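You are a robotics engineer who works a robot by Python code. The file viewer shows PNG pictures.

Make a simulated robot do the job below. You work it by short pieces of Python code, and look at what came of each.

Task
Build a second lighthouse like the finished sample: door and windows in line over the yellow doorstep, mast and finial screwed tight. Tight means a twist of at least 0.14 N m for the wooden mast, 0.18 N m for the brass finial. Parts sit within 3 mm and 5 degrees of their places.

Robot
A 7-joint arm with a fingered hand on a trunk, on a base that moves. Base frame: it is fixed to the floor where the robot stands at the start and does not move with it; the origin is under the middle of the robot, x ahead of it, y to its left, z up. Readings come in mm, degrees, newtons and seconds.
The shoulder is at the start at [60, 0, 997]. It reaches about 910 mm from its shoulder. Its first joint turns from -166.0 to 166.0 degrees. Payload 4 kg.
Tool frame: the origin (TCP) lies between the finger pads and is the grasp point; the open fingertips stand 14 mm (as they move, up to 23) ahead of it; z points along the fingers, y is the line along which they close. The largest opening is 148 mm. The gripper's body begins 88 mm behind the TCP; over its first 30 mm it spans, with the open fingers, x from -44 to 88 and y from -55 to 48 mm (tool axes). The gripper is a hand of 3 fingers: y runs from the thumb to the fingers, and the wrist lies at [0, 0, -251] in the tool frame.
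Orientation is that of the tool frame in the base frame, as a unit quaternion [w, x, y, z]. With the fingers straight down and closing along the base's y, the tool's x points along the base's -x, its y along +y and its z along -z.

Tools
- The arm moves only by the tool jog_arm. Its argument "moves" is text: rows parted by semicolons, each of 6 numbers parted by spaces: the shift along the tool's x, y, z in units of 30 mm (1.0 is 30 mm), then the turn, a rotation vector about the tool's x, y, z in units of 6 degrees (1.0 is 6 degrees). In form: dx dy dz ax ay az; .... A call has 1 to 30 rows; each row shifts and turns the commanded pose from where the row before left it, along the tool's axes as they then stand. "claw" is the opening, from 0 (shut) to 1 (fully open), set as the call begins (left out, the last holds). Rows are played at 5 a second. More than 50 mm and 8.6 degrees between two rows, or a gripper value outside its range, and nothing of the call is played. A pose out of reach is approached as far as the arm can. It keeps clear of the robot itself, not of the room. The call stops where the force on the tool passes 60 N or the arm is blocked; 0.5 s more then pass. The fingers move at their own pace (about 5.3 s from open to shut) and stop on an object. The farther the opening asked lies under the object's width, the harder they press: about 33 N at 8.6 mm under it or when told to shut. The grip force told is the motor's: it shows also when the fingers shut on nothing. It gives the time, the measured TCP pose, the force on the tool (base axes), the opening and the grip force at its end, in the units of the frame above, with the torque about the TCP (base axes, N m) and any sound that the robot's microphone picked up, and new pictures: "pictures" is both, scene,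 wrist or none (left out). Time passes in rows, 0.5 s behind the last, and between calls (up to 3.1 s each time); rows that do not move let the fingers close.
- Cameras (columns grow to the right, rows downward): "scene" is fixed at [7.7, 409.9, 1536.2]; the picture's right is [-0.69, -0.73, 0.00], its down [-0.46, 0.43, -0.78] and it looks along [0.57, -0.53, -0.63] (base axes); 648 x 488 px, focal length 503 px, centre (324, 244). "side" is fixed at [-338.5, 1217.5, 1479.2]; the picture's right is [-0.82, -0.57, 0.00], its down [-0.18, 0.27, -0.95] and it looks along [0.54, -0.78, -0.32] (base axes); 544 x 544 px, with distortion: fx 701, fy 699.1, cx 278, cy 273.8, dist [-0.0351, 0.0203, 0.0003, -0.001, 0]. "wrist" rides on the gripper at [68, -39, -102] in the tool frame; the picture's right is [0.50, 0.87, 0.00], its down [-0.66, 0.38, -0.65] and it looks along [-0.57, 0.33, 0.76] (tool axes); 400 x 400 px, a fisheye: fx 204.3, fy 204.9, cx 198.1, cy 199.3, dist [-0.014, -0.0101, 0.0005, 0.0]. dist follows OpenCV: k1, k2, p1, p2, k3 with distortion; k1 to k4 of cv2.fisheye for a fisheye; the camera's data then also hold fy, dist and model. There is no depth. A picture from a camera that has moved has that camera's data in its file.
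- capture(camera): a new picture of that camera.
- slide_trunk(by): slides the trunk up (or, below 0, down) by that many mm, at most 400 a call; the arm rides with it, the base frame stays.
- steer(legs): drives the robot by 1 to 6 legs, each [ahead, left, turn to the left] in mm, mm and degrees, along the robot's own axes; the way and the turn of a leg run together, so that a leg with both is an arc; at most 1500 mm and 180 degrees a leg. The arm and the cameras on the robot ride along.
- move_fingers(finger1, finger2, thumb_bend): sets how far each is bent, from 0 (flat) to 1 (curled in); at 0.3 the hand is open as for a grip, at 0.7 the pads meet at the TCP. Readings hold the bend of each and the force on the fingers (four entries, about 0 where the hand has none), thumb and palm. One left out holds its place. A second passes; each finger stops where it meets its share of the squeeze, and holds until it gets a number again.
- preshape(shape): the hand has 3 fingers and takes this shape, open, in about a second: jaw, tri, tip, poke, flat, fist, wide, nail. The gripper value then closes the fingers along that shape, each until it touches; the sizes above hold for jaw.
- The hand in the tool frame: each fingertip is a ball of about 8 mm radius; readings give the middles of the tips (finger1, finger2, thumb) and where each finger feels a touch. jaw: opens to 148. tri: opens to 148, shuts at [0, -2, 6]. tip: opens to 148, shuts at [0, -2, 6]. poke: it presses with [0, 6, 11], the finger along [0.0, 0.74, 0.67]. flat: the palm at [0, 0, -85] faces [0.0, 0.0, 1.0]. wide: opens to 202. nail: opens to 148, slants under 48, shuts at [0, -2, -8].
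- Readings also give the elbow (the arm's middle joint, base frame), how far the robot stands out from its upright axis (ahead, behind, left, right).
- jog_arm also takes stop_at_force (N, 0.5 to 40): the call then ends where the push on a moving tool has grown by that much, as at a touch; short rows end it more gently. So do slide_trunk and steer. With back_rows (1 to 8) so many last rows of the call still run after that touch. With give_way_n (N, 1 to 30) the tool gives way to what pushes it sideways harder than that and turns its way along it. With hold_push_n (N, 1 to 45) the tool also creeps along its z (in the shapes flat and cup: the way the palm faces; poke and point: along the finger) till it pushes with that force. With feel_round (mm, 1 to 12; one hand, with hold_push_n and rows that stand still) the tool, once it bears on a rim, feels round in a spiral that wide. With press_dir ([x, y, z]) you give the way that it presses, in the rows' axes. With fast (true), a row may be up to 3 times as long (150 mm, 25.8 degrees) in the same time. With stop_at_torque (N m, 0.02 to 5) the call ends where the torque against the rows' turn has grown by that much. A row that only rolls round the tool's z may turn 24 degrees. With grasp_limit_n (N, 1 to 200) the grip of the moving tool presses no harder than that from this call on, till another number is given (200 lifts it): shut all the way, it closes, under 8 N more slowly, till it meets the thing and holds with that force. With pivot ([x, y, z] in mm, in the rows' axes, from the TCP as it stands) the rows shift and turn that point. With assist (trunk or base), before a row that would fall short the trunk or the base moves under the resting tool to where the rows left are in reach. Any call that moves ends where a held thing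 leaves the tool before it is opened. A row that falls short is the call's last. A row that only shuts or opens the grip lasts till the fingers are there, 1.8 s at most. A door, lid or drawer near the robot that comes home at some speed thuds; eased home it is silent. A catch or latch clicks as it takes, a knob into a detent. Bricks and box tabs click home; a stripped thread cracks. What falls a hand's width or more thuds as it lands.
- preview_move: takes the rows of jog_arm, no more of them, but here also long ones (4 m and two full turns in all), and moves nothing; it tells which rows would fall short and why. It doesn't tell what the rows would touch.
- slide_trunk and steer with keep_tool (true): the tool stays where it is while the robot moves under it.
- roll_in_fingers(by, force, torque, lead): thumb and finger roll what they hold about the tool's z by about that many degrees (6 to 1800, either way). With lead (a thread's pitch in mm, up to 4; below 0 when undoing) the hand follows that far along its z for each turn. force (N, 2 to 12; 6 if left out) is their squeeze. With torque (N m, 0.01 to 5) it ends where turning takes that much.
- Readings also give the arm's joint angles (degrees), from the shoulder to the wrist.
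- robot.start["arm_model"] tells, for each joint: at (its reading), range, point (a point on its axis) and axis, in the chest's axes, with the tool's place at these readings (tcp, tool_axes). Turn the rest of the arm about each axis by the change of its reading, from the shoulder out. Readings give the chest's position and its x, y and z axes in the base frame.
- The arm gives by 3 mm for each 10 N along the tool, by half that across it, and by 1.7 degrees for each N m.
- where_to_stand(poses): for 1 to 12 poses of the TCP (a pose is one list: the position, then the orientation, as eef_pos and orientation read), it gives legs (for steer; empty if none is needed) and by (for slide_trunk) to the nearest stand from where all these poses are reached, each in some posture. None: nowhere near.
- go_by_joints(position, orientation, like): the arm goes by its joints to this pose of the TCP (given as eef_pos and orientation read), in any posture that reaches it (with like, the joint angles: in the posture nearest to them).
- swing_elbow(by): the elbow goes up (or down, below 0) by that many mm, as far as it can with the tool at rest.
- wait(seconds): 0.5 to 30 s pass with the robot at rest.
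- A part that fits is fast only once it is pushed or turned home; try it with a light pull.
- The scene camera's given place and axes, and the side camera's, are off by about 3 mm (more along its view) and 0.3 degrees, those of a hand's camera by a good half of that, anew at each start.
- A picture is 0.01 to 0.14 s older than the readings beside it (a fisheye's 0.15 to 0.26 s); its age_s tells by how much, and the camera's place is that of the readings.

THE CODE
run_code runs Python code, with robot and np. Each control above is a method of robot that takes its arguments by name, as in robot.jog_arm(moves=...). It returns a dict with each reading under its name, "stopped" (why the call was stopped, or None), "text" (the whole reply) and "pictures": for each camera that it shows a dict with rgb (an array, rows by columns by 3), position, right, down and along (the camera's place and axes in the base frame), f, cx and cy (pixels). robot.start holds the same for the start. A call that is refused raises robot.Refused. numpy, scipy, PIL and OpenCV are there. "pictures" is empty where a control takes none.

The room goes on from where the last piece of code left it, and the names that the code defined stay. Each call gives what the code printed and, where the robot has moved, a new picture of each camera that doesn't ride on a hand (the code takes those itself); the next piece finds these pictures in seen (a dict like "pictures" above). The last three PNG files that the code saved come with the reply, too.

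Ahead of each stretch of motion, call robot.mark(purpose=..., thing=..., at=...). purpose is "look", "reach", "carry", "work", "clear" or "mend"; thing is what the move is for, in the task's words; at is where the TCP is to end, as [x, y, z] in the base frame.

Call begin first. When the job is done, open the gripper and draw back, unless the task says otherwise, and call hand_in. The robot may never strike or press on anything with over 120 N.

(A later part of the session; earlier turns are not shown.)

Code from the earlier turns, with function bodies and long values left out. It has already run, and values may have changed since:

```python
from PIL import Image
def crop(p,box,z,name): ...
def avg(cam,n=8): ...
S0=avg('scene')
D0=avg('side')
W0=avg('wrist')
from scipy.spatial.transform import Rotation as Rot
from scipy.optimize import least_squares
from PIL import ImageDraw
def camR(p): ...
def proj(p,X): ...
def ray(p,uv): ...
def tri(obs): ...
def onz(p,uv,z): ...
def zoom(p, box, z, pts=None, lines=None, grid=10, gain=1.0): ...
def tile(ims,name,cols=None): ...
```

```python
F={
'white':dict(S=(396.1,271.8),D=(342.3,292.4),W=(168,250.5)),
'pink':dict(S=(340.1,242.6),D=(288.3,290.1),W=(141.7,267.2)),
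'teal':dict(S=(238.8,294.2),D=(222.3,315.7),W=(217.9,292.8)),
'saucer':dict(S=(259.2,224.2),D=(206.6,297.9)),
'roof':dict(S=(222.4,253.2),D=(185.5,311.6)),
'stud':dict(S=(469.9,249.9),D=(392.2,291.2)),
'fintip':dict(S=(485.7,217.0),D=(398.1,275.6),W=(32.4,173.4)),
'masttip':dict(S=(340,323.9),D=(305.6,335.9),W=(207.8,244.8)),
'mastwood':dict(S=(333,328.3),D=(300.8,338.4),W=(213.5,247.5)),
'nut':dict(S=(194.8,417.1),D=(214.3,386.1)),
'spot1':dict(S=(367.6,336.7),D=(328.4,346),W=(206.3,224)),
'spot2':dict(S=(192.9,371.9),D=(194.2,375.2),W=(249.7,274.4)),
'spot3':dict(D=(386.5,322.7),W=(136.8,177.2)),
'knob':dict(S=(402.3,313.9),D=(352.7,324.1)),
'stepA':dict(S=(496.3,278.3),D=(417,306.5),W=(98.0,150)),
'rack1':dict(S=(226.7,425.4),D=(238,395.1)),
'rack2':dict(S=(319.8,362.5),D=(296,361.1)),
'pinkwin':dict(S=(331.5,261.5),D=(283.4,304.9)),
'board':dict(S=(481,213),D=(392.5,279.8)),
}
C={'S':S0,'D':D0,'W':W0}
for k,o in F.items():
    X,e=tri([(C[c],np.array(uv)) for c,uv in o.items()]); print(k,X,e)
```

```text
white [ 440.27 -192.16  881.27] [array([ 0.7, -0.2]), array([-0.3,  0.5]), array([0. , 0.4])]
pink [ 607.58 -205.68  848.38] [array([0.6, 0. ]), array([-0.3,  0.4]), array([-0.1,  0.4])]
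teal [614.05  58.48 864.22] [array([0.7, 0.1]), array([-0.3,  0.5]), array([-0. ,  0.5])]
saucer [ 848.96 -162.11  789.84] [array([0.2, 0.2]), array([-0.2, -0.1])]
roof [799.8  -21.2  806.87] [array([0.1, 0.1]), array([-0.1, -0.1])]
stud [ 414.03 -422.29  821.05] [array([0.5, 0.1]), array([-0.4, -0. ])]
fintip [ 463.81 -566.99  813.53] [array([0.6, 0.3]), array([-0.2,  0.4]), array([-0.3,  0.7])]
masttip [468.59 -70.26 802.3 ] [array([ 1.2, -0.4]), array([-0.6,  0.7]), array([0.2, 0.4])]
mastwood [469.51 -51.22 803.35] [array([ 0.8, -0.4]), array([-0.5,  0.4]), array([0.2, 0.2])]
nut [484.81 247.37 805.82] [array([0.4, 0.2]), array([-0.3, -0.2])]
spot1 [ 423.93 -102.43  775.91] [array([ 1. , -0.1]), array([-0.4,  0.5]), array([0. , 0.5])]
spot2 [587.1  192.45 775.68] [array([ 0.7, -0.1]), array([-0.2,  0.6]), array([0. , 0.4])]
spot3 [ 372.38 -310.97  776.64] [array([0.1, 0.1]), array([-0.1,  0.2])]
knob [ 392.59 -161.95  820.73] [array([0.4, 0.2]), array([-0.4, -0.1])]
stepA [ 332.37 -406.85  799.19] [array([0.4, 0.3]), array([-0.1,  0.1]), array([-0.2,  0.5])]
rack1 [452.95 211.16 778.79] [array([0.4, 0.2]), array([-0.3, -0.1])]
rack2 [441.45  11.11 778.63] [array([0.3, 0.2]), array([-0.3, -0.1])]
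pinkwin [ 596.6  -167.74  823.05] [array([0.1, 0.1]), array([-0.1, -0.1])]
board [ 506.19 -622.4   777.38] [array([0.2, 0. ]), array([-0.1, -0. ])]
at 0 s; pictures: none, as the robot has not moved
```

```python
zoom(D0,(330,260,544,544),4,gain=1.5,grid=20).save('a.png')
zoom(S0,(340,320,648,488),4,gain=1.5,grid=20).save('b.png')
zoom(W0,(190,0,400,260),4,gain=1.3,grid=20).save('c.png')
for uv in [(236,437),(300,403),(420,325)]: print('edge',onz(D0,uv,777))
for uv in [(306,434),(349,404),(493,294),(514,280),(56,290),(165,488)]: print('edgeS',onz(S0,uv,777))
for n,uv,z in [('bead',(356.6,224.3),790),('glass',(450.5,211),800),('rail',(411.5,230),790)]: print(n,onz(S0,uv,z))
qd=[0,0,1,0]
for n,p in [('saucer',[849,-162,790]),('roof',[800,-21,790]),('top',[414,-422,1135]),('mast',[478,130,808]),('bead',[680,-340,795])]:
    r=robot.where_to_stand(poses=[p+qd]); print(n,r if not isinstance(r,dict) else {k:v for k,v in r.items() if k!='pictures'})
```

```text
edge [360.12 336.86 777.  ]
edge [331.33 164.13 777.  ]
edge [ 295.28 -345.52  777.  ]
edgeS [352.77 125.27 777.  ]
edgeS [343.84  33.89 777.  ]
edgeS [ 321.11 -382.97  777.  ]
edgeS [ 313.35 -455.25  777.  ]
edgeS [975.7  293.78 777.  ]
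edgeS [432.29 337.99 777.  ]
bead [ 683.25 -338.07  790.  ]
glass [ 549.8  -542.65  800.  ]
rail [ 574.75 -419.08  790.  ]
saucer {'stopped': None, 'text': 'legs: [[300.0, 0.0, 0.0]]\nby: 100.0', 'legs': [[300.0, 0.0, 0.0]], 'by': 100.0}
roof {'stopped': None, 'text': 'legs: [[225.0, 0.0, 0.0]]\nby: 100.0', 'legs': [[225.0, 0.0, 0.0]], 'by': 100.0}
top {'stopped': None, 'text': 'legs: [[75.0, -75.0, 0.0]]\nby: 100.0', 'legs': [[75.0, -75.0, 0.0]], 'by': 100.0}
mast {'stopped': None, 'text': 'legs: []\nby: 0.0', 'legs': [], 'by': 0.0}
bead {'stopped': None, 'text': 'legs: [[150.0, -150.0, 0.0]]\nby: 100.0', 'legs': [[150.0, -150.0, 0.0]], 'by': 100.0}
at 0 s; pictures: scene, side, a.png, b.png, c.png
```

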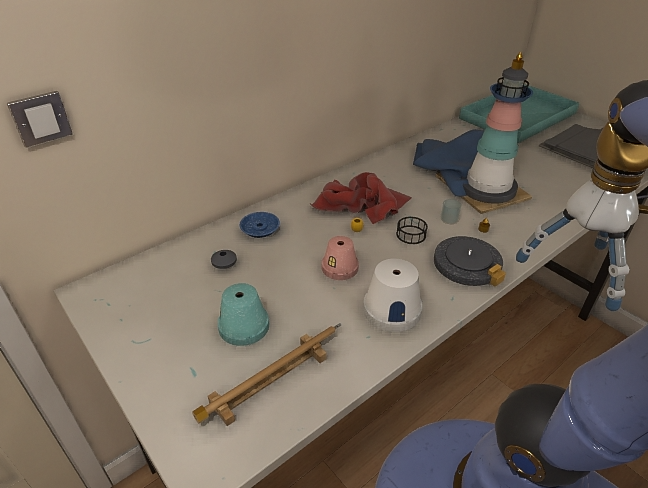

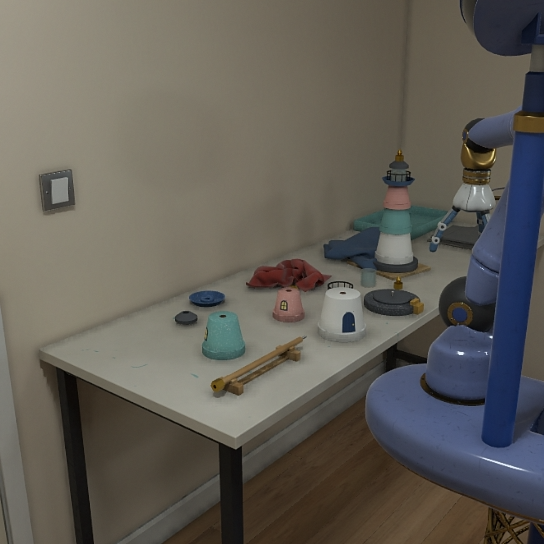

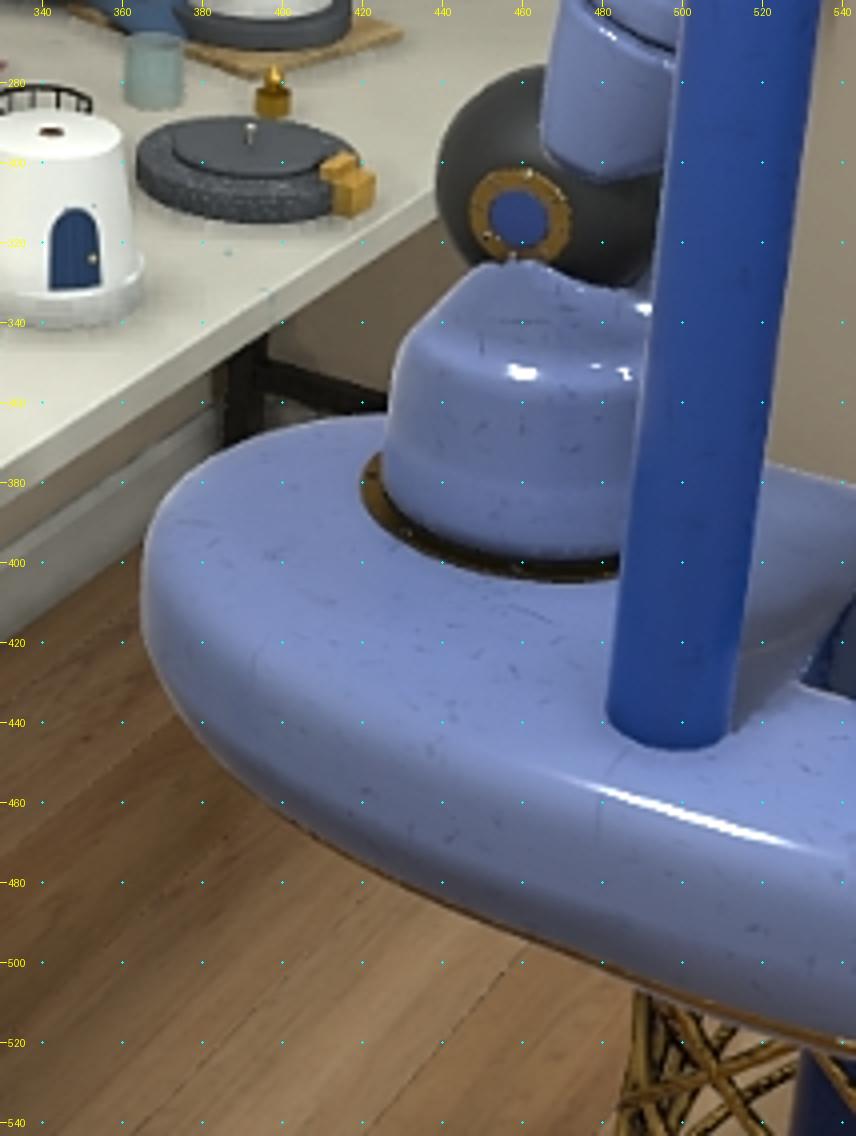

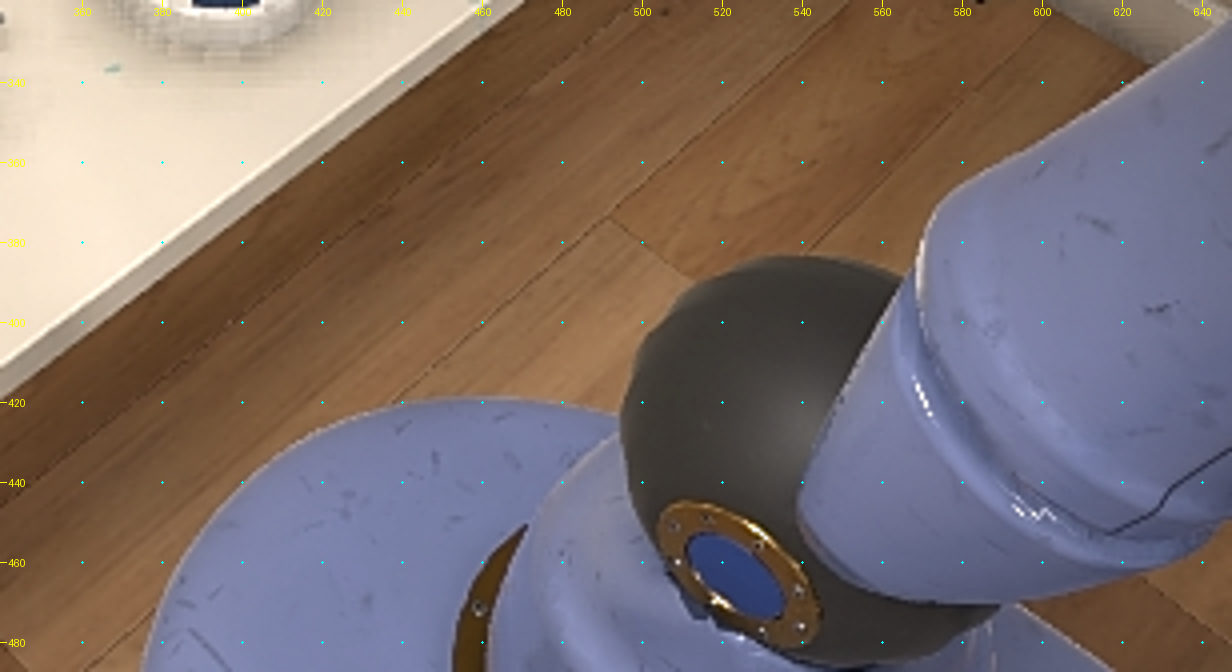

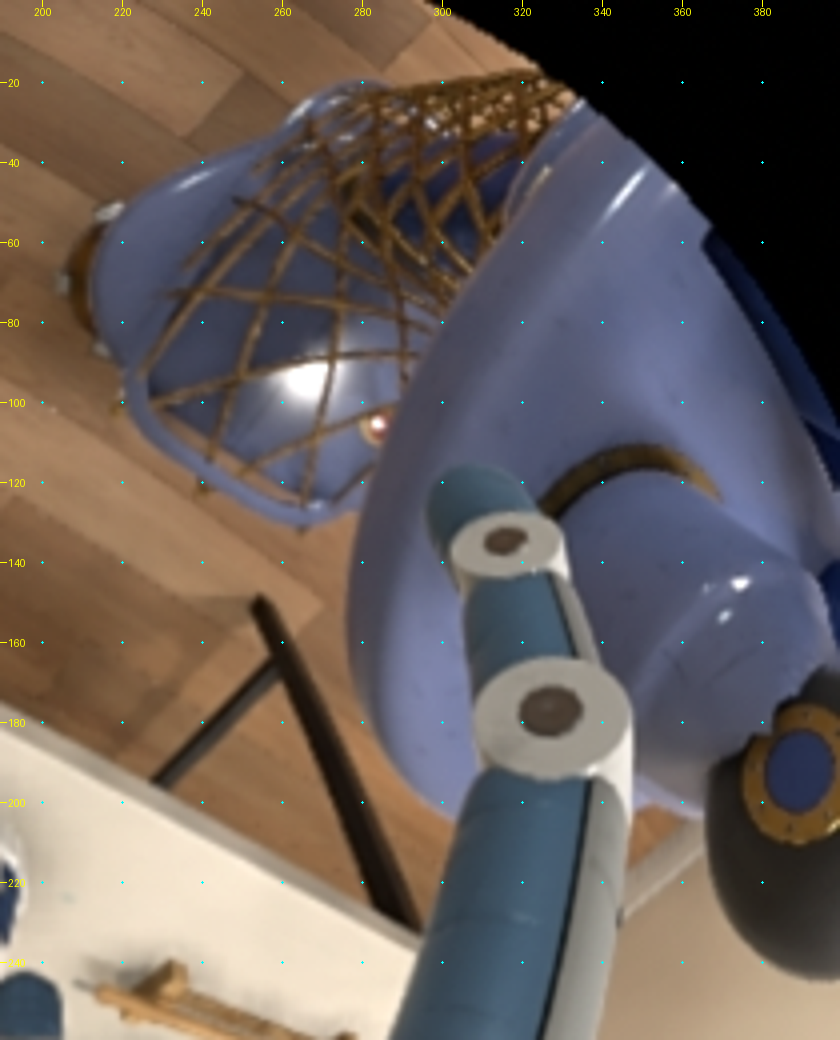

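```python
for uv in [(375,488),(380,468),(400,440),(420,426),(440,420),(460,418.5),(480,420),(493,423)]: print('platS',onz(S0,uv,820))
for uv in [(365,400),(370,386),(380,376),(400,367),(420,363),(480,458),(520,469)]: print('platD',onz(D0,uv,820))
for uv in [(380,445),(400,463),(440,486),(480,503),(520,517)]: print('platDb',onz(D0,uv,760),onz(D0,uv,750))
for uv in [(276,155),(280,120),(290,92),(305,68),(281,180),(290,195)]: print('platW',onz(W0,uv,780))
print('pole',onz(D0,(497,440),835))
def circ(c,r,z,n=73,a0=0,a1=360):
    a=np.radians(np.linspace(a0,a1,n)); return np.stack([c[0]+r*np.cos(a),c[1]+r*np.sin(a),np.full(n,z)],1)
def over(p,c,prof,z=10,pad=6,gain=1.4):
    L=[proj(p,circ(c,r,h)) for r,h in prof]; A=np.vstack(L)
    box=(int(A[:,0].min()-pad),int(A[:,1].min()-pad),int(A[:,0].max()+pad),int(A[:,1].max()+pad))
    return zoom(p,box,z,lines=L,gain=gain,grid=0)
# bundle adjust camera offsets
def adj(p,x):
    q=dict(p); R=camR(p)@Rot.from_rotvec(np.radians(x[3:6])).as_matrix().T
    q['right'],q['down'],q['along']=R; q['position']=p['position']+x[:3]; return q
names=list(F)
X0=np.array([tri([(C[c],np.array(uv)) for c,uv in F[k].items()])[0] for k in names])
def res(x):
    cs={'S':adj(S0,x[:6]),'D':adj(D0,x[6:12]),'W':adj(W0,x[12:18])}; X=x[18:].reshape(-1,3); r=[]
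    for i,k in enumerate(names):
        for c,uv in F[k].items(): r+=list((proj(cs[c],X[i])[0]-uv)/0.25)
    r+=list(x[:18]/np.array([3,3,3,.2,.2,.2]*2+[1.5,1.5,1.5,.15,.15,.15]))
    z=[X[names.index(k),2] for k in('spot1','spot2','spot3')]; r+=list((z-np.mean(z))/0.3)
    return np.array(r)
sol=least_squares(res,np.r_[np.zeros(18),X0.ravel()]); print(sol.x[:18],sol.cost)
for k,X in zip(names,sol.x[18:].reshape(-1,3)): print(k,X)
S1,D1,W1=adj(S0,sol.x[:6]),adj(D0,sol.x[6:12]),adj(W0,sol.x[12:18])
PT=dict(zip(names,sol.x[18:].reshape(-1,3)))
```

```text
platS [204.15 125.49 820.  ]
platS [218.74  98.54 820.  ]
platS [227.14  43.33 820.  ]
platS [220.9    2.35 820.  ]
platS [205.72 -28.99 820.  ]
platS [185.55 -54.25 820.  ]
platS [162.3  -75.07 820.  ]
platS [145.31 -85.44 820.  ]
platD [194.34 149.15 820.  ]
platD [212.58  93.49 820.  ]
platD [215.68  43.55 820.  ]
platD [199.56 -16.95 820.  ]
platD [172.59 -58.2  820.  ]
platD [-53.64 215.23 820.  ]
platD [-117.71  209.47  820.  ]
platDb [140.4 186.8 760. ] [147.06 172.47 750.  ]
platDb [ 84.83 218.93 760.  ] [ 90.71 205.04 750.  ]
platDb [ -0.03 242.66 760.  ] [  4.68 229.1  750.  ]
platDb [-71.61 249.26 760.  ] [-67.89 235.79 750.  ]
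platDb [-136.16  248.14  760.  ] [-133.34  234.66  750.  ]
platW [175.1  -88.48 780.  ]
platW [ 112.75 -131.66  780.  ]
platW [  57.6  -150.69  780.  ]
platW [   0.68 -156.01  780.  ]
platW [215.39 -34.51 780.  ]
platW [234.55  18.27 780.  ]
pole [-65.77 170.18 835.  ]
[-0.52 -2.31 -0.11  0.1   0.03  0.06  0.88  1.56 -0.99  0.03  0.05  0.01 -0.09  0.19  0.28 -0.06 -0.02  0.02] 9.556361358845987
white [ 440.94 -191.85  879.64]
pink [ 608.48 -205.42  846.61]
teal [614.83  58.84 862.66]
saucer [ 853.75 -165.39  784.19]
roof [804.27 -23.86 801.43]
stud [ 416.5  -426.2   816.22]
fintip [ 465.86 -568.9   810.45]
masttip [469.22 -69.62 800.55]
mastwood [470.04 -50.7  801.58]
nut [487.36 246.11 801.16]
spot1 [ 424.73 -102.09  773.92]
spot2 [587.88 192.95 773.87]
spot3 [ 374.27 -310.94  773.83]
knob [ 395.01 -165.26  815.82]
stepA [ 333.55 -407.76  796.57]
rack1 [455.3  209.77 774.06]
rack2 [443.93   8.67 773.63]
pinkwin [ 600.2  -171.35  817.65]
board [ 508.79 -626.55  772.35]
at 0 s; pictures: none, as the robot has not moved
```

```python
TZ=774
M={
'white':(PT['white'],[(60,TZ),(60,TZ+19),(56,TZ+19),(43,879.6),(8,879.6)]),
'teal':(PT['teal'],[(50,TZ),(50,TZ+16),(46,TZ+16),(34,862.7),(8,862.7)]),
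'pink':(PT['pink'],[(41,TZ),(41,TZ+13),(37,TZ+13),(27,846.6),(8,846.6)]),
'base':(PT['stud'],[(78,TZ),(78,TZ+22),(54,TZ+28),(3,TZ+28),(3,816.2)]),
'saucer':(PT['saucer'],[(38,TZ),(50,TZ+14),(18,784.2),(8,784.2)]),
'roof':(PT['roof'],[(28,TZ+6),(28,TZ+12),(8,801.4)]),
'fin':(PT['fintip'],[(13,TZ),(13,TZ+18),(1,810.5)]),
'bead':(onz(S1,(356.6,224.3),788),[(8,TZ),(15,TZ+14),(8,TZ+28)]),
'glass':(onz(S1,(450.5,211),799),[(22,TZ),(22,TZ+50)]),
'rail':(onz(S1,(411.5,230),788),[(36,TZ+1),(36,TZ+28)]),
}
tile([over(p,*M[k],z=6) for p in(S1,D1) for k in('white','teal','pink','base')],'a.png',4)
tile([over(p,*M[k],z=8,pad=3) for p in(S1,D1) for k in('saucer','roof','fin','bead','glass','rail')],'b.png',6)
print({k:M[k][0] for k in M})
print(tri([(S1,np.array((520,51.5))),(D1,np.array((399.5,149.2)))]))
tile([zoom(S0,(455,45,545,210),6,gain=1.6),zoom(D0,(365,140,435,280),7,gain=1.7)],'c.png')
```

```text
{'white': array([ 440.94, -191.85,  879.64]), 'teal': array([614.83,  58.84, 862.66]), 'pink': array([ 608.48, -205.42,  846.61]), 'base': array([ 416.5 , -426.2 ,  816.22]), 'saucer': array([ 853.75, -165.39,  784.19]), 'roof': array([804.27, -23.86, 801.43]), 'fin': array([ 465.86, -568.9 ,  810.45]), 'bead': array([ 683.22, -338.61,  788.  ]), 'glass': array([ 549.02, -541.76,  799.  ]), 'rail': array([ 574.72, -419.66,  788.  ])}
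(array([ 562.31, -739.88, 1149.04]), [array([0.1, 0. ]), array([-0.1, -0. ])])
at 0 s; pictures: c.png
```

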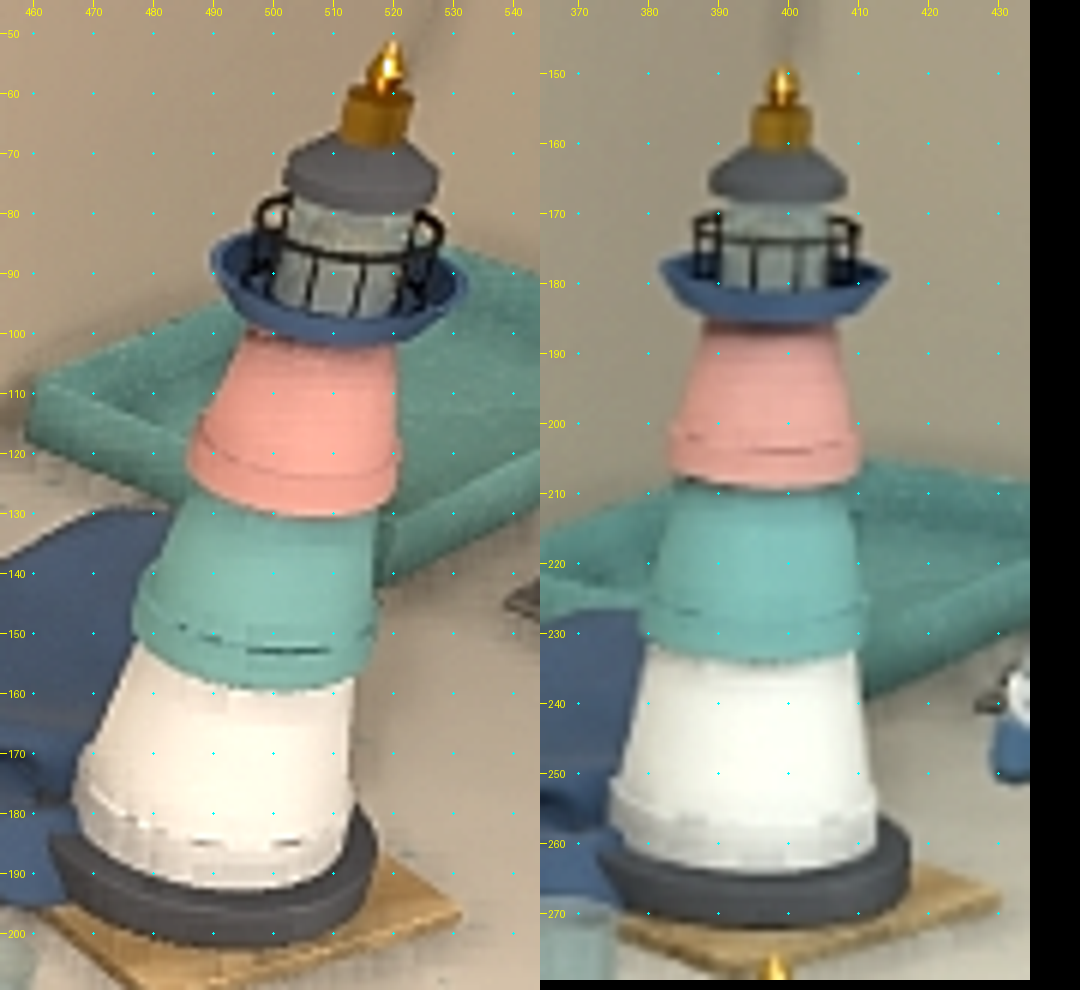

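View /workdir/runs/start0/a.png

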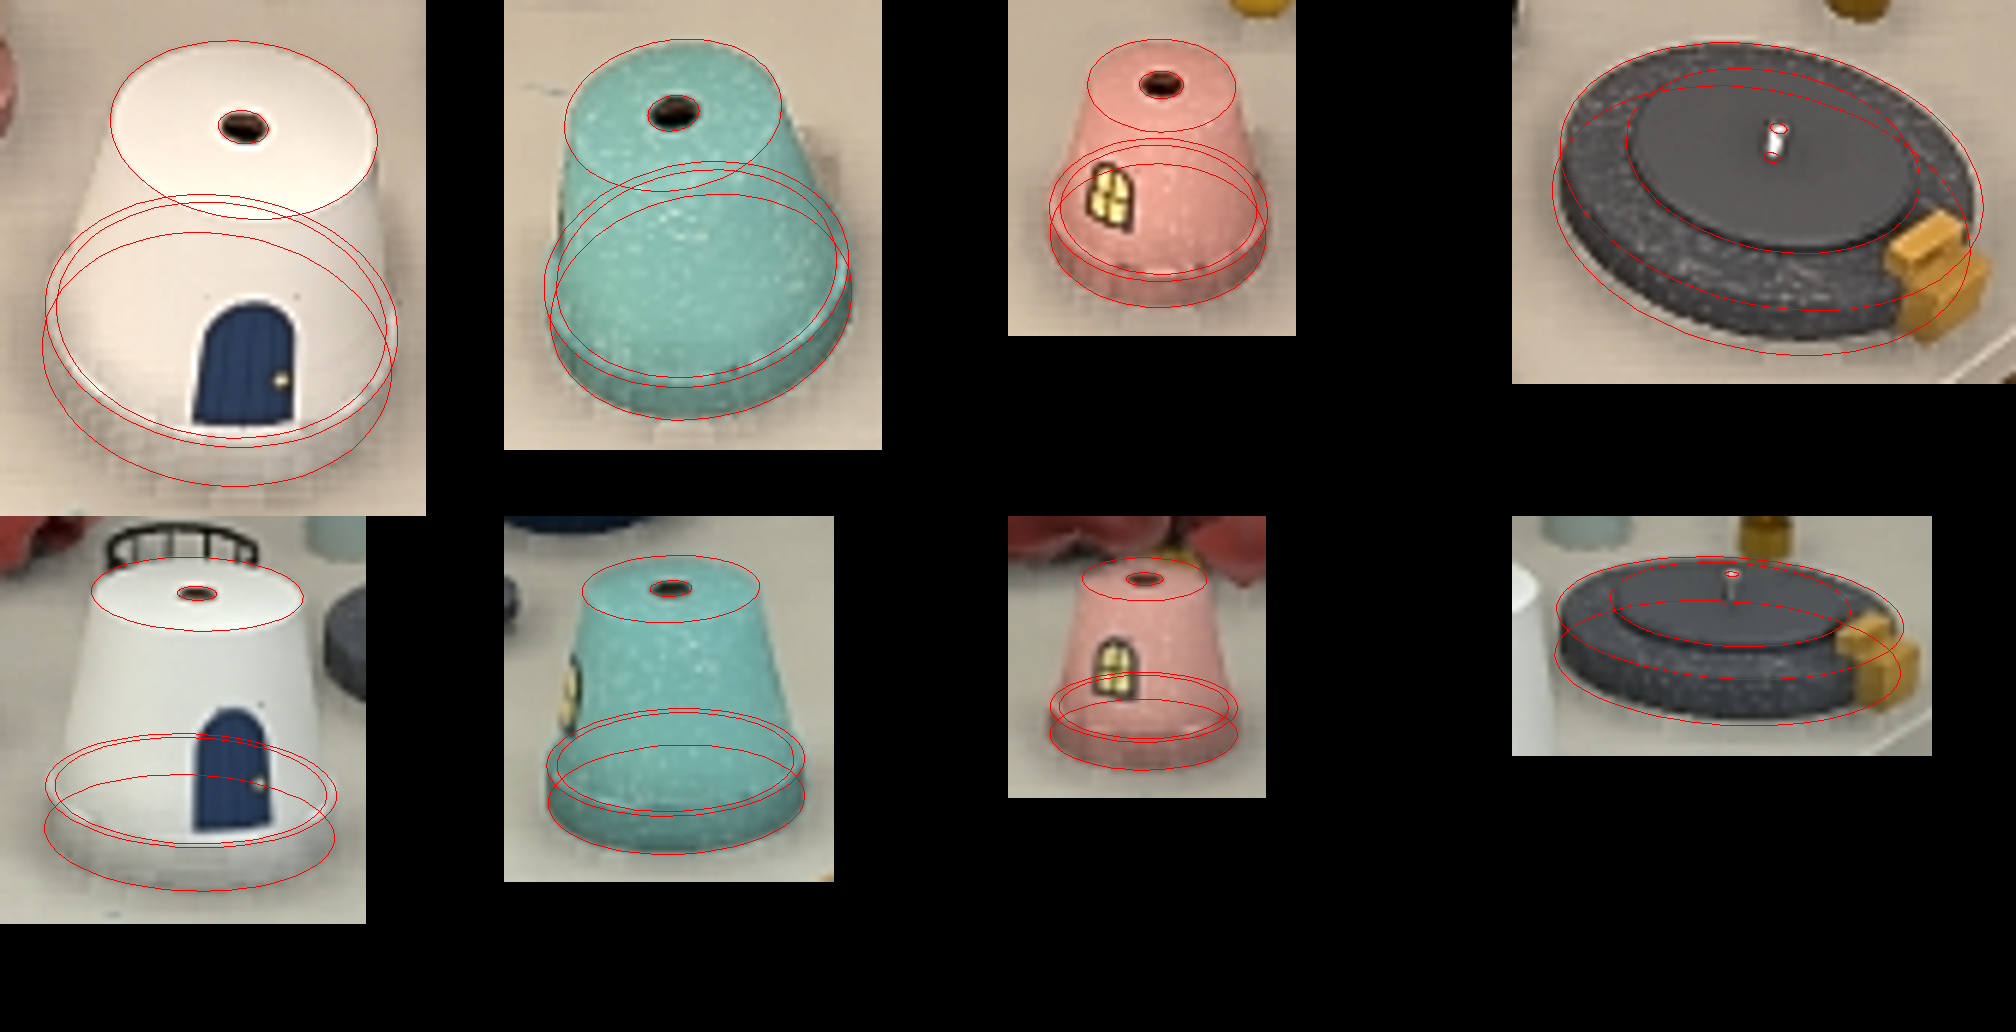

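View /workdir/runs/start0/b.png

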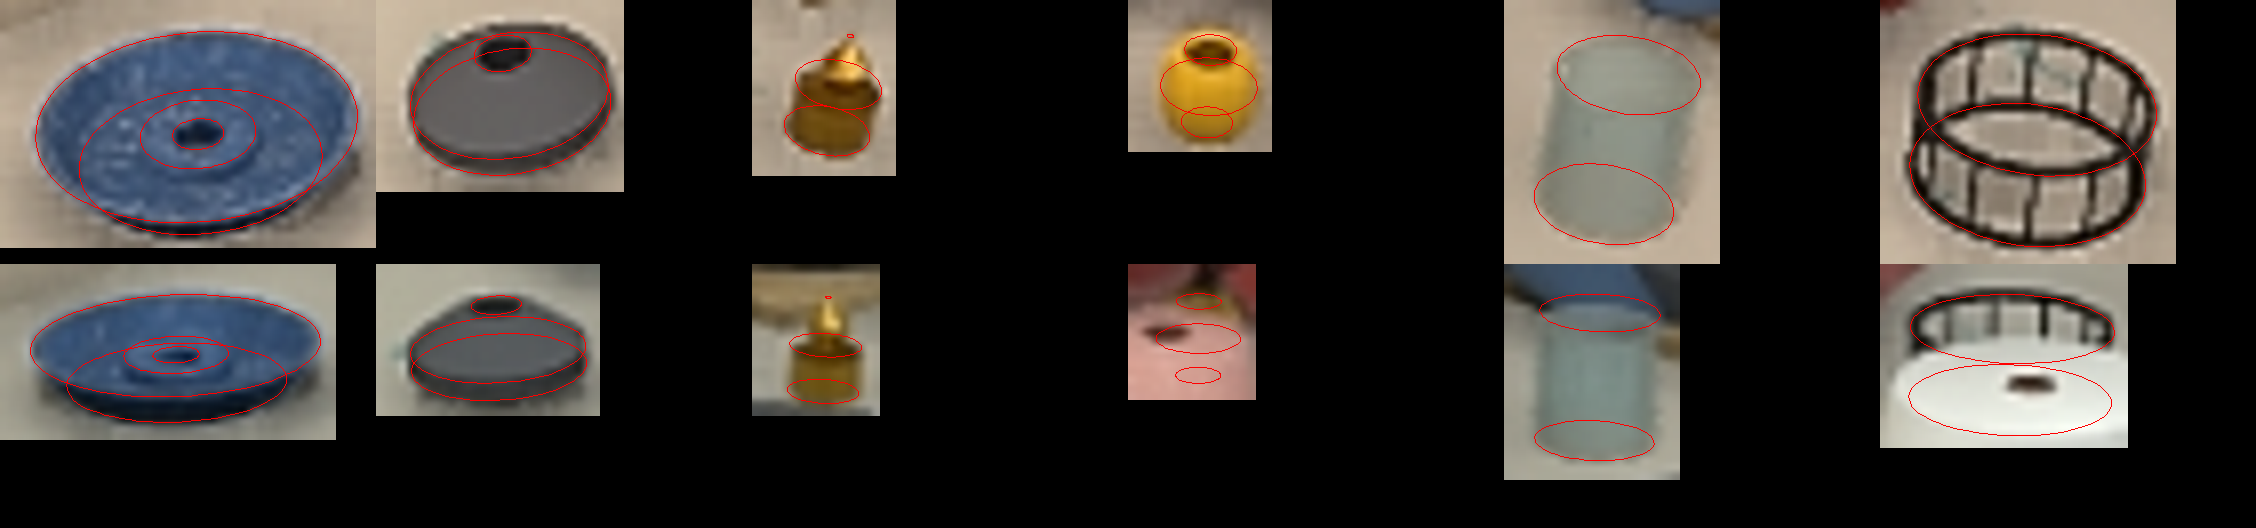

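```python
from scipy.spatial.transform import Slerp
from scipy.interpolate import PchipInterpolator
AM=robot.start['arm_model']
def Rq(q): return Rot.from_quat([q[1],q[2],q[3],q[0]]).as_matrix()
def qR(R): q=Rot.from_matrix(R).as_quat(); return [float(q[3]),float(q[0]),float(q[1]),float(q[2])]
def Rz(a): return Rot.from_euler('z',a,degrees=True).as_matrix()
def Rx(a): return Rot.from_euler('x',a,degrees=True).as_matrix()
def Ry(a): return Rot.from_euler('y',a,degrees=True).as_matrix()
RD=np.diag([-1.,1,-1])
def Rdown(thumb_az,tilt=0): return Rz(thumb_az+90)@RD@Rx(-tilt)   # tilt: wrist leans to the thumb's side
def fk(q,chest):
    R=np.eye(3);t=np.zeros(3);pts=[];axs=[]
    for i in range(7):
        a=np.array(AM['axis'][i]);a=a/np.linalg.norm(a);p=np.array(AM['point'][i])
        pts.append(R@p+t+chest);axs.append(R@a)
        Ri=Rot.from_rotvec(a*np.radians(q[i]-AM['at'][i])).as_matrix()
        t=R@(p-Ri@p)+t;R=R@Ri
    return R@np.array(AM['tcp'])+t+chest,R@np.array(AM['tool_axes']).T,np.array(pts),np.array(axs)
LIM=np.array(AM['range'])
def ik(p,R,q0,chest):
    def r(q):
        pp,RR,_,_=fk(q,chest); return np.r_[pp-p,300*Rot.from_matrix(RR@R.T).as_rotvec(),0.03*(q-q0),0.3*((q-LIM.mean(1))/(np.ptp(LIM,axis=1)/2))**3]
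    s=least_squares(r,np.clip(q0,LIM[:,0]+.1,LIM[:,1]-.1),bounds=(LIM[:,0],LIM[:,1])); return s.x,np.linalg.norm(s.fun[:6])
last=robot.start
def pose(r=None):
    r=r or last; return np.array(r['eef_pos'],float),Rq(r['orientation'])
CMD=pose()
def rows(path,start):
    p0,R0=start;out=[]
    for p,R in path:
        out.append(np.r_[R0.T@(p-p0)/30,np.degrees(Rot.from_matrix(R0.T@R).as_rotvec())/6]);p0,R0=p,R
    return '; '.join(' '.join('%.4f'%v for v in r) for r in out)
def plan(wps,start=None,v=42,w=7.5,ease=True,blend=40):
    # polyline through wps with rounded corners, eased at both ends
    W=[start or CMD]+[(np.array(p,float),R) for p,R in wps]
    d=[max(np.linalg.norm(b[0]-a[0])/v,np.degrees(Rot.from_matrix(a[1].T@b[1]).magnitude())/w,1e-3) for a,b in zip(W,W[1:])]
    s=np.r_[0,np.cumsum(d)];Pp=np.array([x[0] for x in W]);sl=Slerp(s,Rot.from_matrix([x[1] for x in W]))
    lin=lambda t:np.array([np.interp(t,s,Pp[:,k]) for k in range(3)])
    def at(t):
        for i in range(1,len(W)-1):
            ha=d[i-1]*min(.5,blend/max(np.linalg.norm(Pp[i]-Pp[i-1]),1e-6));hb=d[i]*min(.5,blend/max(np.linalg.norm(Pp[i+1]-Pp[i]),1e-6))
            if s[i]-ha<t<s[i]+hb:
                u=(t-s[i]+ha)/(ha+hb);return (1-u)**2*lin(s[i]-ha)+2*u*(1-u)*Pp[i]+u*u*lin(s[i]+hb)
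        return lin(t)
    n=1
    while True:
        k=np.arange(n);sp=np.minimum(1,(np.minimum(k,n-1-k)+1)/3) if ease else np.ones(n)
        if sp.sum()>=s[-1]:
            T=np.minimum(np.cumsum(sp)/sp.sum()*s[-1],s[-1]);P=[(at(t),sl(t).as_matrix()) for t in T]
            if max(np.linalg.norm(b[0]-a[0]) for a,b in zip([W[0]]+P,P))<49.5: return P
        n+=1
def sim(path,q=None,chest=None,every=3):
    q=np.array(last['joint angles'] if q is None else q,float);chest=np.array(last['chest position'] if chest is None else chest)
    for i,(p,R) in enumerate(path):
        q,e=ik(p,R,q,chest)
        if i%every==0 or i==len(path)-1 or e>1: print(i,p.round(),q.round(),round(e,1),'elbow',fk(q,chest)[2][3].round())
    return q
def prev(path,start=None):
    r=robot.preview_move(moves=rows(path,start or CMD));print(r['text'])
mdir=PT['masttip']-PT['nut'];mdir[2]=0;mdir/=np.linalg.norm(mdir)
def Rxz(x,z): x=np.array(x,float);z=np.array(z,float);return np.array([x,np.cross(z,x),z]).T
def Rside(wrist_az,up=1): a=np.radians(wrist_az);return Rxz([0,0,up],[-np.cos(a),-np.sin(a),0])
LG=125;G=PT['nut']+mdir*LG+[0,0,6];B=np.array([418,-428,0.])
print(G,Rdown(180,25)[:,2])
for up in(1,-1):
    Rg=Rxz(mdir*up,[0,0,-1]);print('up',up)
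    P1=plan([(G+[-40,-60,190],Rg),(G+[0,0,70],Rg),(G,Rg)])
    P2=plan([(G+[0,0,150],Rg),([430,-200,1090],Rside(130,up)),(B+[0,0,1000],Rside(200,up)),(B+[0,0,935],Rside(200,up))],start=P1[-1])
    P3=[(B+[0,0,935],Rside(a,up)) for a in range(192,110,-8)]
    sim(P1+P2+P3,every=5)
    A=P1+P2+P3;prev(A[1::3])
```

```text
[480.19 121.32 807.16] [ 0.42 -0.   -0.91]
up 1
0 [ 170. -270. 1027.] [  -2.  -23.  -54.  118.  -19.   77. -137.] 0.0 elbow [ -52.  -34. 1315.]
5 [ 279. -136. 1015.] [ -17.  -22.  -37.  124.  -14.   74. -140.] 0.0 elbow [ -31.  -51. 1319.]
10 [ 396.    8. 1002.] [ -33.   -3.  -31.  114.   -2.   69. -160.] 0.0 elbow [  82.   -8. 1335.]
15 [476. 115. 886.] [ -34.   22.  -23.  107.   10.   54. -170.] 0.0 elbow [ 196.   75. 1298.]
20 [480. 121. 848.] [ -32.   26.  -19.  107.   11.   49. -170.] 0.0 elbow [ 216.   82. 1286.]
25 [471.  64. 981.] [ -38.   11.  -22.  104.  -13.   65. -161.] 0.0 elbow [ 146.   50. 1321.]
30 [ 452.  -57. 1031.] [ -43.   -1.  -22.  124.  -58.   65. -145.] 0.0 elbow [  88.    8. 1334.]
35 [ 434. -178. 1080.] [ -36.   -8.  -29.  147. -111.   69. -127.] 8.4 elbow [  58.  -23. 1335.]
36 [ 431. -202. 1083.] [ -38.   -5.  -38.  147. -122.   69. -122.] 27.1 elbow [  75.  -17. 1335.]
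37 [ 429. -226. 1079.] [ -52.  -14.  -61.  147. -138.   63. -125.] 43.9 elbow [  45.  -72. 1328.]
38 [ 427. -250. 1070.] [ -58.  -39.  -75.  147. -157.   58. -141.] 47.8 elbow [ -20. -192. 1264.]
39 [ 426. -274. 1061.] [ -55.  -72.  -77.  147. -164.   49. -171.] 31.9 elbow [ -92. -282. 1108.]
40 [ 425. -298. 1051.] [ -48.  -74.  -77.  147. -164.   36. -172.] 19.7 elbow [-129. -262. 1099.]
41 [ 424. -322. 1042.] [ -44.  -73.  -79.  140. -164.   18. -172.] 35.0 elbow [-143. -249. 1104.]
42 [ 422. -346. 1032.] [ -44.  -72.  -82.  130. -164.    1. -172.] 49.4 elbow [-142. -248. 1108.]
43 [ 421. -370. 1023.] [ -47.  -71.  -87.  119. -164.  -15. -172.] 62.2 elbow [-130. -258. 1109.]
44 [ 420. -395. 1013.] [ -52.  -71.  -92.  106. -164.  -31. -172.] 72.8 elbow [-107. -275. 1104.]
45 [ 419. -418.  996.] [ -60.  -73.  -97.   91. -164.  -48. -172.] 83.3 elbow [ -72. -297. 1091.]
46 [ 418. -428.  973.] [ -64.  -75. -101.   83. -164.  -56. -172.] 93.9 elbow [ -51. -310. 1079.]
47 [ 418. -428.  949.] [ -65.  -76. -103.   82. -164.  -56. -172.] 105.2 elbow [ -46. -313. 1072.]
48 [ 418. -428.  935.] [ -66.  -76. -104.   82. -164.  -56. -172.] 111.6 elbow [ -43. -315. 1068.]
49 [ 418. -428.  935.] [ -60.  -74. -101.   94. -164.  -41. -172.] 110.5 elbow [ -74. -299. 1083.]
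50 [ 418. -428.  935.] [ -55.  -72.  -99.  104. -164.  -27. -172.] 107.4 elbow [ -95. -285. 1093.]
51 [ 418. -428.  935.] [ -52.  -72.  -97.  113. -164.  -12. -172.] 102.7 elbow [-109. -276. 1099.]
52 [ 418. -428.  935.] [ -51.  -72.  -95.  120. -164.    2. -172.] 97.0 elbow [-115. -271. 1101.]
53 [ 418. -428.  935.] [ -51.  -72.  -93.  126. -164.   17. -172.] 90.6 elbow [-115. -272. 1099.]
54 [ 418. -428.  935.] [ -53.  -73.  -92.  131. -164.   31. -172.] 84.0 elbow [-106. -279. 1096.]
55 [ 418. -428.  935.] [ -56.  -74.  -92.  134. -164.   46. -172.] 77.6 elbow [ -89. -290. 1089.]
56 [ 418. -428.  935.] [ -61.  -75.  -92.  136. -164.   61. -172.] 71.6 elbow [ -64. -304. 1082.]
57 [ 418. -428.  935.] [-110.  -37. -147.  136. -164.   81. -112.] 41.7 elbow [ 155. -206. 1249.]
58 [ 418. -428.  935.] [-109.  -41. -147.  135. -164.   86. -113.] 8.5 elbow [ 159. -222. 1233.]
59 [ 418. -428.  935.] [-112.  -43. -145.  132. -155.   91. -115.] 0.0 elbow [ 173. -226. 1222.]
would fall short: row 13, 14, 15, 16, 17, 18, 19, 20 (row 13: joint 4 at its end (1 is at the shoulder); short by 61.0 mm and 15.0 degrees; another posture of the arm reaches the last pose; with assist the robot looks for a place from which the rows are in reach)
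fingertips at the last pose, as now bent (base frame): [[386.0, -453.0, 1005.0], [386.0, -453.0, 863.0], [492.0, -391.0, 934.0]]
up -1
0 [ 169. -271. 1027.] [  -1.  -23.  -53.  118.  -18.   77. -133.] 0.0 elbow [ -48.  -31. 1316.]
5 [ 270. -147. 1016.] [  2. -19. -25. 125.  -8.  73. -78.] 0.0 elbow [ -21.  -12. 1326.]
10 [ 379.  -14. 1004.] [ -3.  -6.  -5. 116.  -1.  69. -19.] 0.0 elbow [  64.   -3. 1336.]
15 [465.  99. 922.] [-13.  15.   1. 107.  -0.  58.  17.] 0.0 elbow [ 180.   28. 1312.]
20 [480. 121. 821.] [-15.  27.   2. 109.  -1.  44.  20.] 0.0 elbow [ 240.   49. 1279.]
25 [475.  89. 970.] [-17.  13.   1. 101. -10.  66.  22.] 0.0 elbow [ 166.   33. 1317.]
30 [ 456.  -33. 1021.] [-21.   1.  -0. 119. -50.  65.  31.] 0.0 elbow [ 100.   15. 1333.]
35 [ 437. -154. 1071.] [ -16.   -8.   -4.  144. -100.   65.   51.] 0.0 elbow [  52.   -5. 1336.]
36 [ 434. -178. 1080.] [ -13.   -7.   -7.  147. -111.   66.   55.] 8.4 elbow [  56.   -5. 1336.]
37 [ 431. -202. 1083.] [ -10.   -4.  -10.  147. -122.   67.   59.] 27.2 elbow [  75.   -4. 1335.]
38 [ 429. -226. 1079.] [  -9.   -7.  -23.  147. -141.   56.   64.] 44.0 elbow [  56.  -15. 1335.]
39 [ 427. -250. 1070.] [ -49.  -24.  -73.  147. -164.   53.   58.] 47.9 elbow [   5. -118. 1310.]
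40 [ 426. -274. 1061.] [ -55.  -72.  -77.  147. -164.   49.    9.] 31.9 elbow [ -92. -282. 1108.]
41 [ 425. -298. 1051.] [ -50.  -84.  -78.  147. -164.   37.   -3.] 4.2 elbow [-129. -278. 1040.]
42 [ 424. -322. 1042.] [ -46.  -84.  -82.  139. -164.   19.   -6.] 5.9 elbow [-147. -266. 1038.]
43 [ 422. -346. 1032.] [ -46.  -84.  -86.  130. -164.    1.   -9.] 3.9 elbow [-148. -265. 1035.]
45 [ 420. -395. 1013.] [ -52.  -82.  -94.  107. -164.  -31.  -11.] 0.0 elbow [-115. -287. 1041.]
50 [ 418. -428.  935.] [ -58.  -84. -106.   96. -157.  -42.  -25.] 0.0 elbow [ -87. -304. 1022.]
55 [ 418. -428.  935.] [ -60.  -66. -117.  130.  -40.  -46. -126.] 0.0 elbow [ -70. -288. 1120.]
60 [ 418. -428.  935.] [ -88.  -68. -115.  132.    8. -100. -146.] 0.0 elbow [  80. -318. 1111.]
would fall short: row 13, 14, 15, 16, 17, 18, 19, 20 (row 13: joint 4 at its end (1 is at the shoulder); short by 38.0 mm and 11.0 degrees; another posture of the arm reaches the last pose; with assist the robot looks for a place from which the rows are in reach)
fingertips at the last pose, as now bent (base frame): [[454.0, -407.0, 863.0], [455.0, -407.0, 1005.0], [357.0, -482.0, 934.0]]
at 0 s; pictures: scene, side
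```

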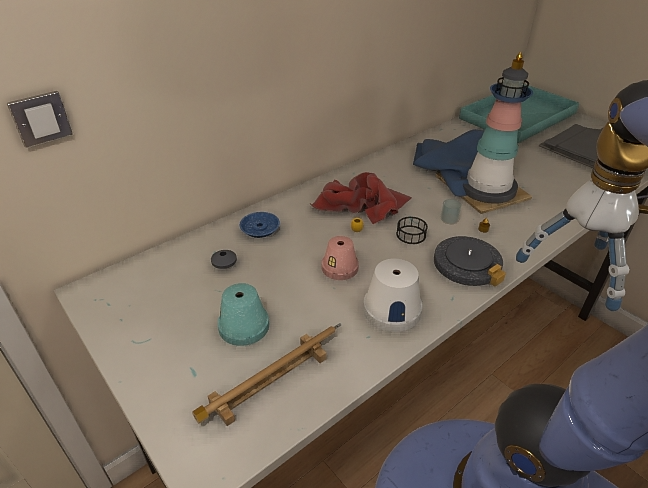

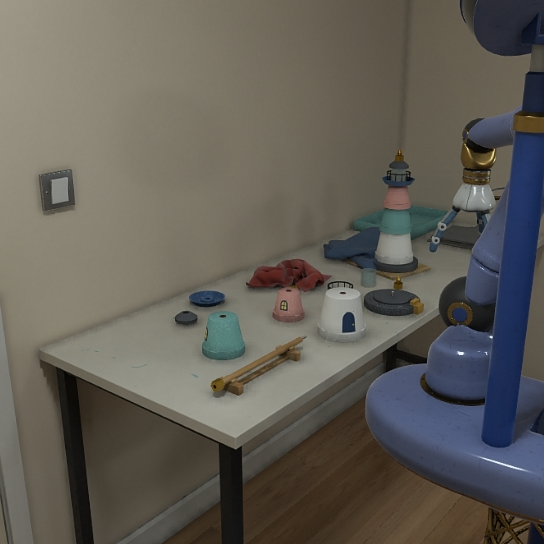

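```python
LG=108;G=PT['nut']+mdir*LG+[0,0,6];Rg=Rxz(-mdir,[0,0,-1]);ch=np.array(last['chest position'])
qa,e=ik(G+[0,0,130],Rg,np.array([-15,20,0,105,0,50,20.]),ch);print(qa,e)
for az in(220,210,200,180,160,140,120):
    qb,e=ik(B+[0,0,915],Rside(az,-1),np.array([50,30,0,100,0,-60,-90.]),ch);print(az,qb.round(),e,fk(qb,ch)[2][3])
qb,e=ik(B+[0,0,1010],Rside(210,-1),np.array([50,30,0,100,0,-60,-90.]),ch)
for t in np.linspace(0,1,11):
    p,R,pts,_=fk(qa+(qb-qa)*t,ch);print(round(t,1),p.round(),'nut',(p+R@[LG,0,6]).round(),'tip',(p+R@[LG-317,0,6]).round(),'wrist',pts[5].round())
P1=plan([(G+[-30,-50,170],Rg),(G+[0,0,70],Rg),(G,Rg)])
P2=[fk(qa+(qb-qa)*t,ch)[:2] for t in np.linspace(0,1,15)]
P3=[(B+[0,0,915],Rside(a,-1)) for a in range(210,119,-15)]
prev(P1[3::4]+P2+P3)
```

```text
[-17.28  18.27   1.14  99.32  -0.41  62.41  21.84] 0.004777187844440079
220 [  68.   71.  -13.   56.  -95. -115.  -40.] 0.06248899279611724 [ 173.62 -309.83 1073.53]
210 [  61.   66.  -26.   72.  -82. -115.  -47.] 0.0311622504933659 [ 200.98 -288.71 1104.27]
200 [  62.   60.  -22.   85.  -81. -107.  -52.] 0.02550323899805512 [ 192.83 -277.6  1138.55]
180 [ 64.  49. -15. 108. -71. -93. -64.] 0.02049935254156324 [ 172.56 -254.51 1190.15]
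160 [ 64.  43.  -7. 124. -49. -85. -77.] 0.016477993015030723 [ 167.65 -230.88 1220.28]
140 [ 56.  40.  -2. 134. -18. -85. -87.] 0.012880562320610415 [ 194.4  -203.06 1232.42]
120 [ 44.  40.   2. 134.  18. -85. -93.] 0.012868751752463705 [ 235.7  -168.42 1232.45]
0.0 [481. 138. 937.] nut [487. 246. 931.] tip [469. -70. 931.] wrist [ 481.  138. 1188.]
0.1 [592.  47. 934.] nut [599. 155. 922.] tip [ 583. -161.  941.] wrist [ 516.   66. 1172.]
0.2 [675. -58. 951.] nut [682.  47. 926.] tip [ 671. -264.  987.] wrist [ 536.  -13. 1156.]
0.3 [ 726. -162.  981.] nut [733. -63. 937.] tip [ 727. -358. 1055.] wrist [ 543.  -96. 1138.]
0.4 [ 748. -254. 1015.] nut [ 754. -167.  951.] tip [ 752. -428. 1131.] wrist [ 533. -179. 1120.]
0.5 [ 743. -327. 1041.] nut [ 748. -256.  960.] tip [ 750. -468. 1195.] wrist [ 509. -261. 1102.]
0.6 [ 716. -378. 1055.] nut [ 719. -327.  960.] tip [ 727. -480. 1238.] wrist [ 470. -338. 1084.]
0.7 [ 669. -411. 1054.] nut [ 671. -380.  951.] tip [ 683. -473. 1254.] wrist [ 418. -408. 1065.]
0.8 [ 602. -429. 1041.] nut [ 603. -413.  934.] tip [ 617. -457. 1248.] wrist [ 355. -468. 1047.]
0.9 [ 518. -433. 1024.] nut [ 520. -428.  916.] tip [ 530. -438. 1232.] wrist [ 281. -517. 1028.]
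1.0 [ 418. -428. 1010.] nut [ 423. -425.  902.] tip [ 423. -425. 1219.] wrist [ 201. -553. 1010.]
every row is in reach
fingertips at the last pose, as now bent (base frame): [[456.0, -412.0, 843.0], [457.0, -412.0, 985.0], [350.0, -473.0, 914.0]]
at 0 s; pictures: scene, side
```

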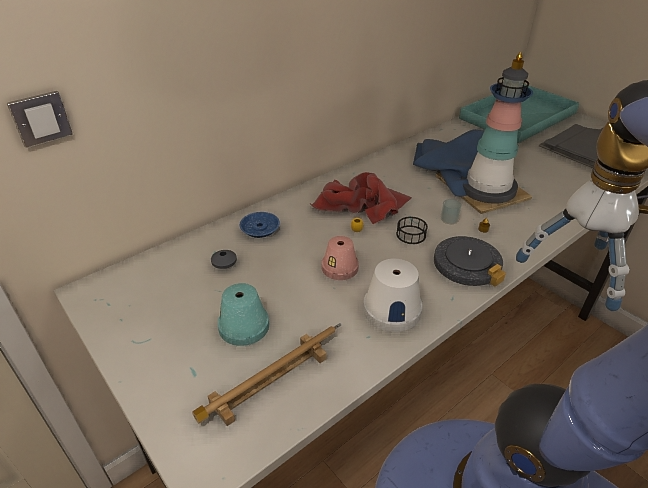

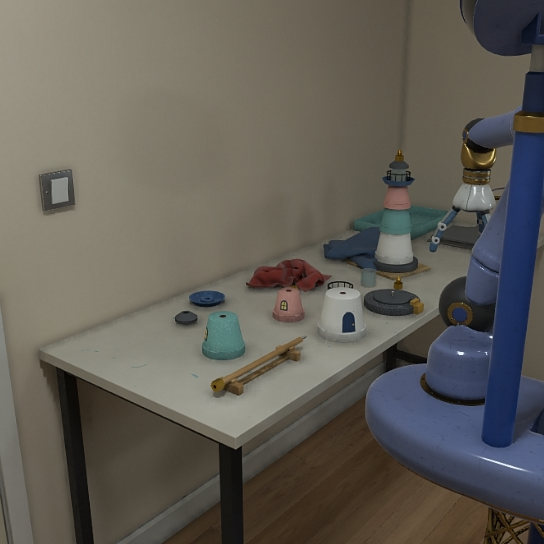

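```python
import time,os
def show(r):
    p,R=pose(r)
    print('t',r['time_s'],'stop:',r['stopped'],'| pos',p,'dcmd',(p-CMD[0]).round(1),'rot err',np.degrees(Rot.from_matrix(R@CMD[1].T).as_rotvec()).round(2))
    for k in r:
        if k not in('pictures','text','time_s','stopped','eef_pos','orientation','stands out','chest axes','shape','robot x, y, heading','trunk travel left (down, up)','elbow'): print('  ',k,r[k],end=';')
    print()
def run(path,quiet=False,**kw):
    global last,CMD
    assert len(path)<=30,len(path)
    r=robot.jog_arm(moves=rows(path,CMD),**kw);last=r;CMD=(np.array(path[-1][0],float),path[-1][1])
    if not quiet: show(r)
    if r['stopped'] or 'hold_push_n' in kw or 'give_way_n' in kw: CMD=pose(r)
    return r
def mark(pu,th,at): robot.mark(purpose=pu,thing=th,at=[float(round(v,1)) for v in at])
NP=[0]
def out(ims,cols=None):
    NP[0]+=1;tile(ims if isinstance(ims,list) else [ims],'p%03d.png'%NP[0],cols)
mark('reach','mast',G)
P=plan([(G+[-30,-50,170],Rg),(G+[0,0,60],Rg)],blend=80);print(len(P))
r=run(P,claw=0.4);print(r['text'])
Wa=avg('wrist',6);out(zoom(Wa,(0,0,400,400),3,grid=20,lines=[proj(Wa,np.linspace(PT['nut'],PT['masttip'],30))]))
```

```text
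18
t 4.1 stop: None | pos [482.3 138.4 868.4] dcmd [1.1 0.1 1.2] rot err [-0.08  0.08  0.05]
   ft_force [-0.2, 0.8, 0.7];   torque [0.0, -0.06, -0.03];   opening 59.7;   finger_force 0.1;   bend [0.54, 0.54, 0.54];   finger forces [0.0, 0.0, 0.1, 0.0, 0.0, 0.0];   fingertips [[32.5, 18.7, 6.0], [-32.0, 19.1, 4.7], [-0.4, -37.4, 6.5]];   joint angles [-13.9, 23.8, 5.4, 104.7, -2.8, 51.9, 23.8];   joints allow a turn about the tool's z of [200.0, -240.0];   chest position [-0.3, -0.2, 996.9];
time_s: 4.1
eef_pos: [482.3, 138.4, 868.4]
orientation: [0.0, 0.727, 0.687, -0.001]
ft_force: [-0.2, 0.8, 0.7]
torque: [0.0, -0.06, -0.03]
opening: 59.7
finger_force: 0.1
shape: jaw
bend: [0.54, 0.54, 0.54]
finger forces: [0.0, 0.0, 0.1, 0.0, 0.0, 0.0]
fingertips: [[32.5, 18.7, 6.0], [-32.0, 19.1, 4.7], [-0.4, -37.4, 6.5]]
joint angles: [-13.9, 23.8, 5.4, 104.7, -2.8, 51.9, 23.8]
elbow: [220.7, 44.1, 1292.8]
joints allow a turn about the tool's z of: [200.0, -240.0]
trunk travel left (down, up): [-432.0, 158.0]
robot x, y, heading: [0.2, 3.0, 0.4]
stands out: [536.0, 285.0, 304.0, 261.0]
chest position: [-0.3, -0.2, 996.9]
chest axes: [[1.0, 0.0, 0.0], [0.0, 1.0, 0.0], [0.0, 0.0, 1.0]]
at 4 s; pictures: scene, side, p001.png
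```

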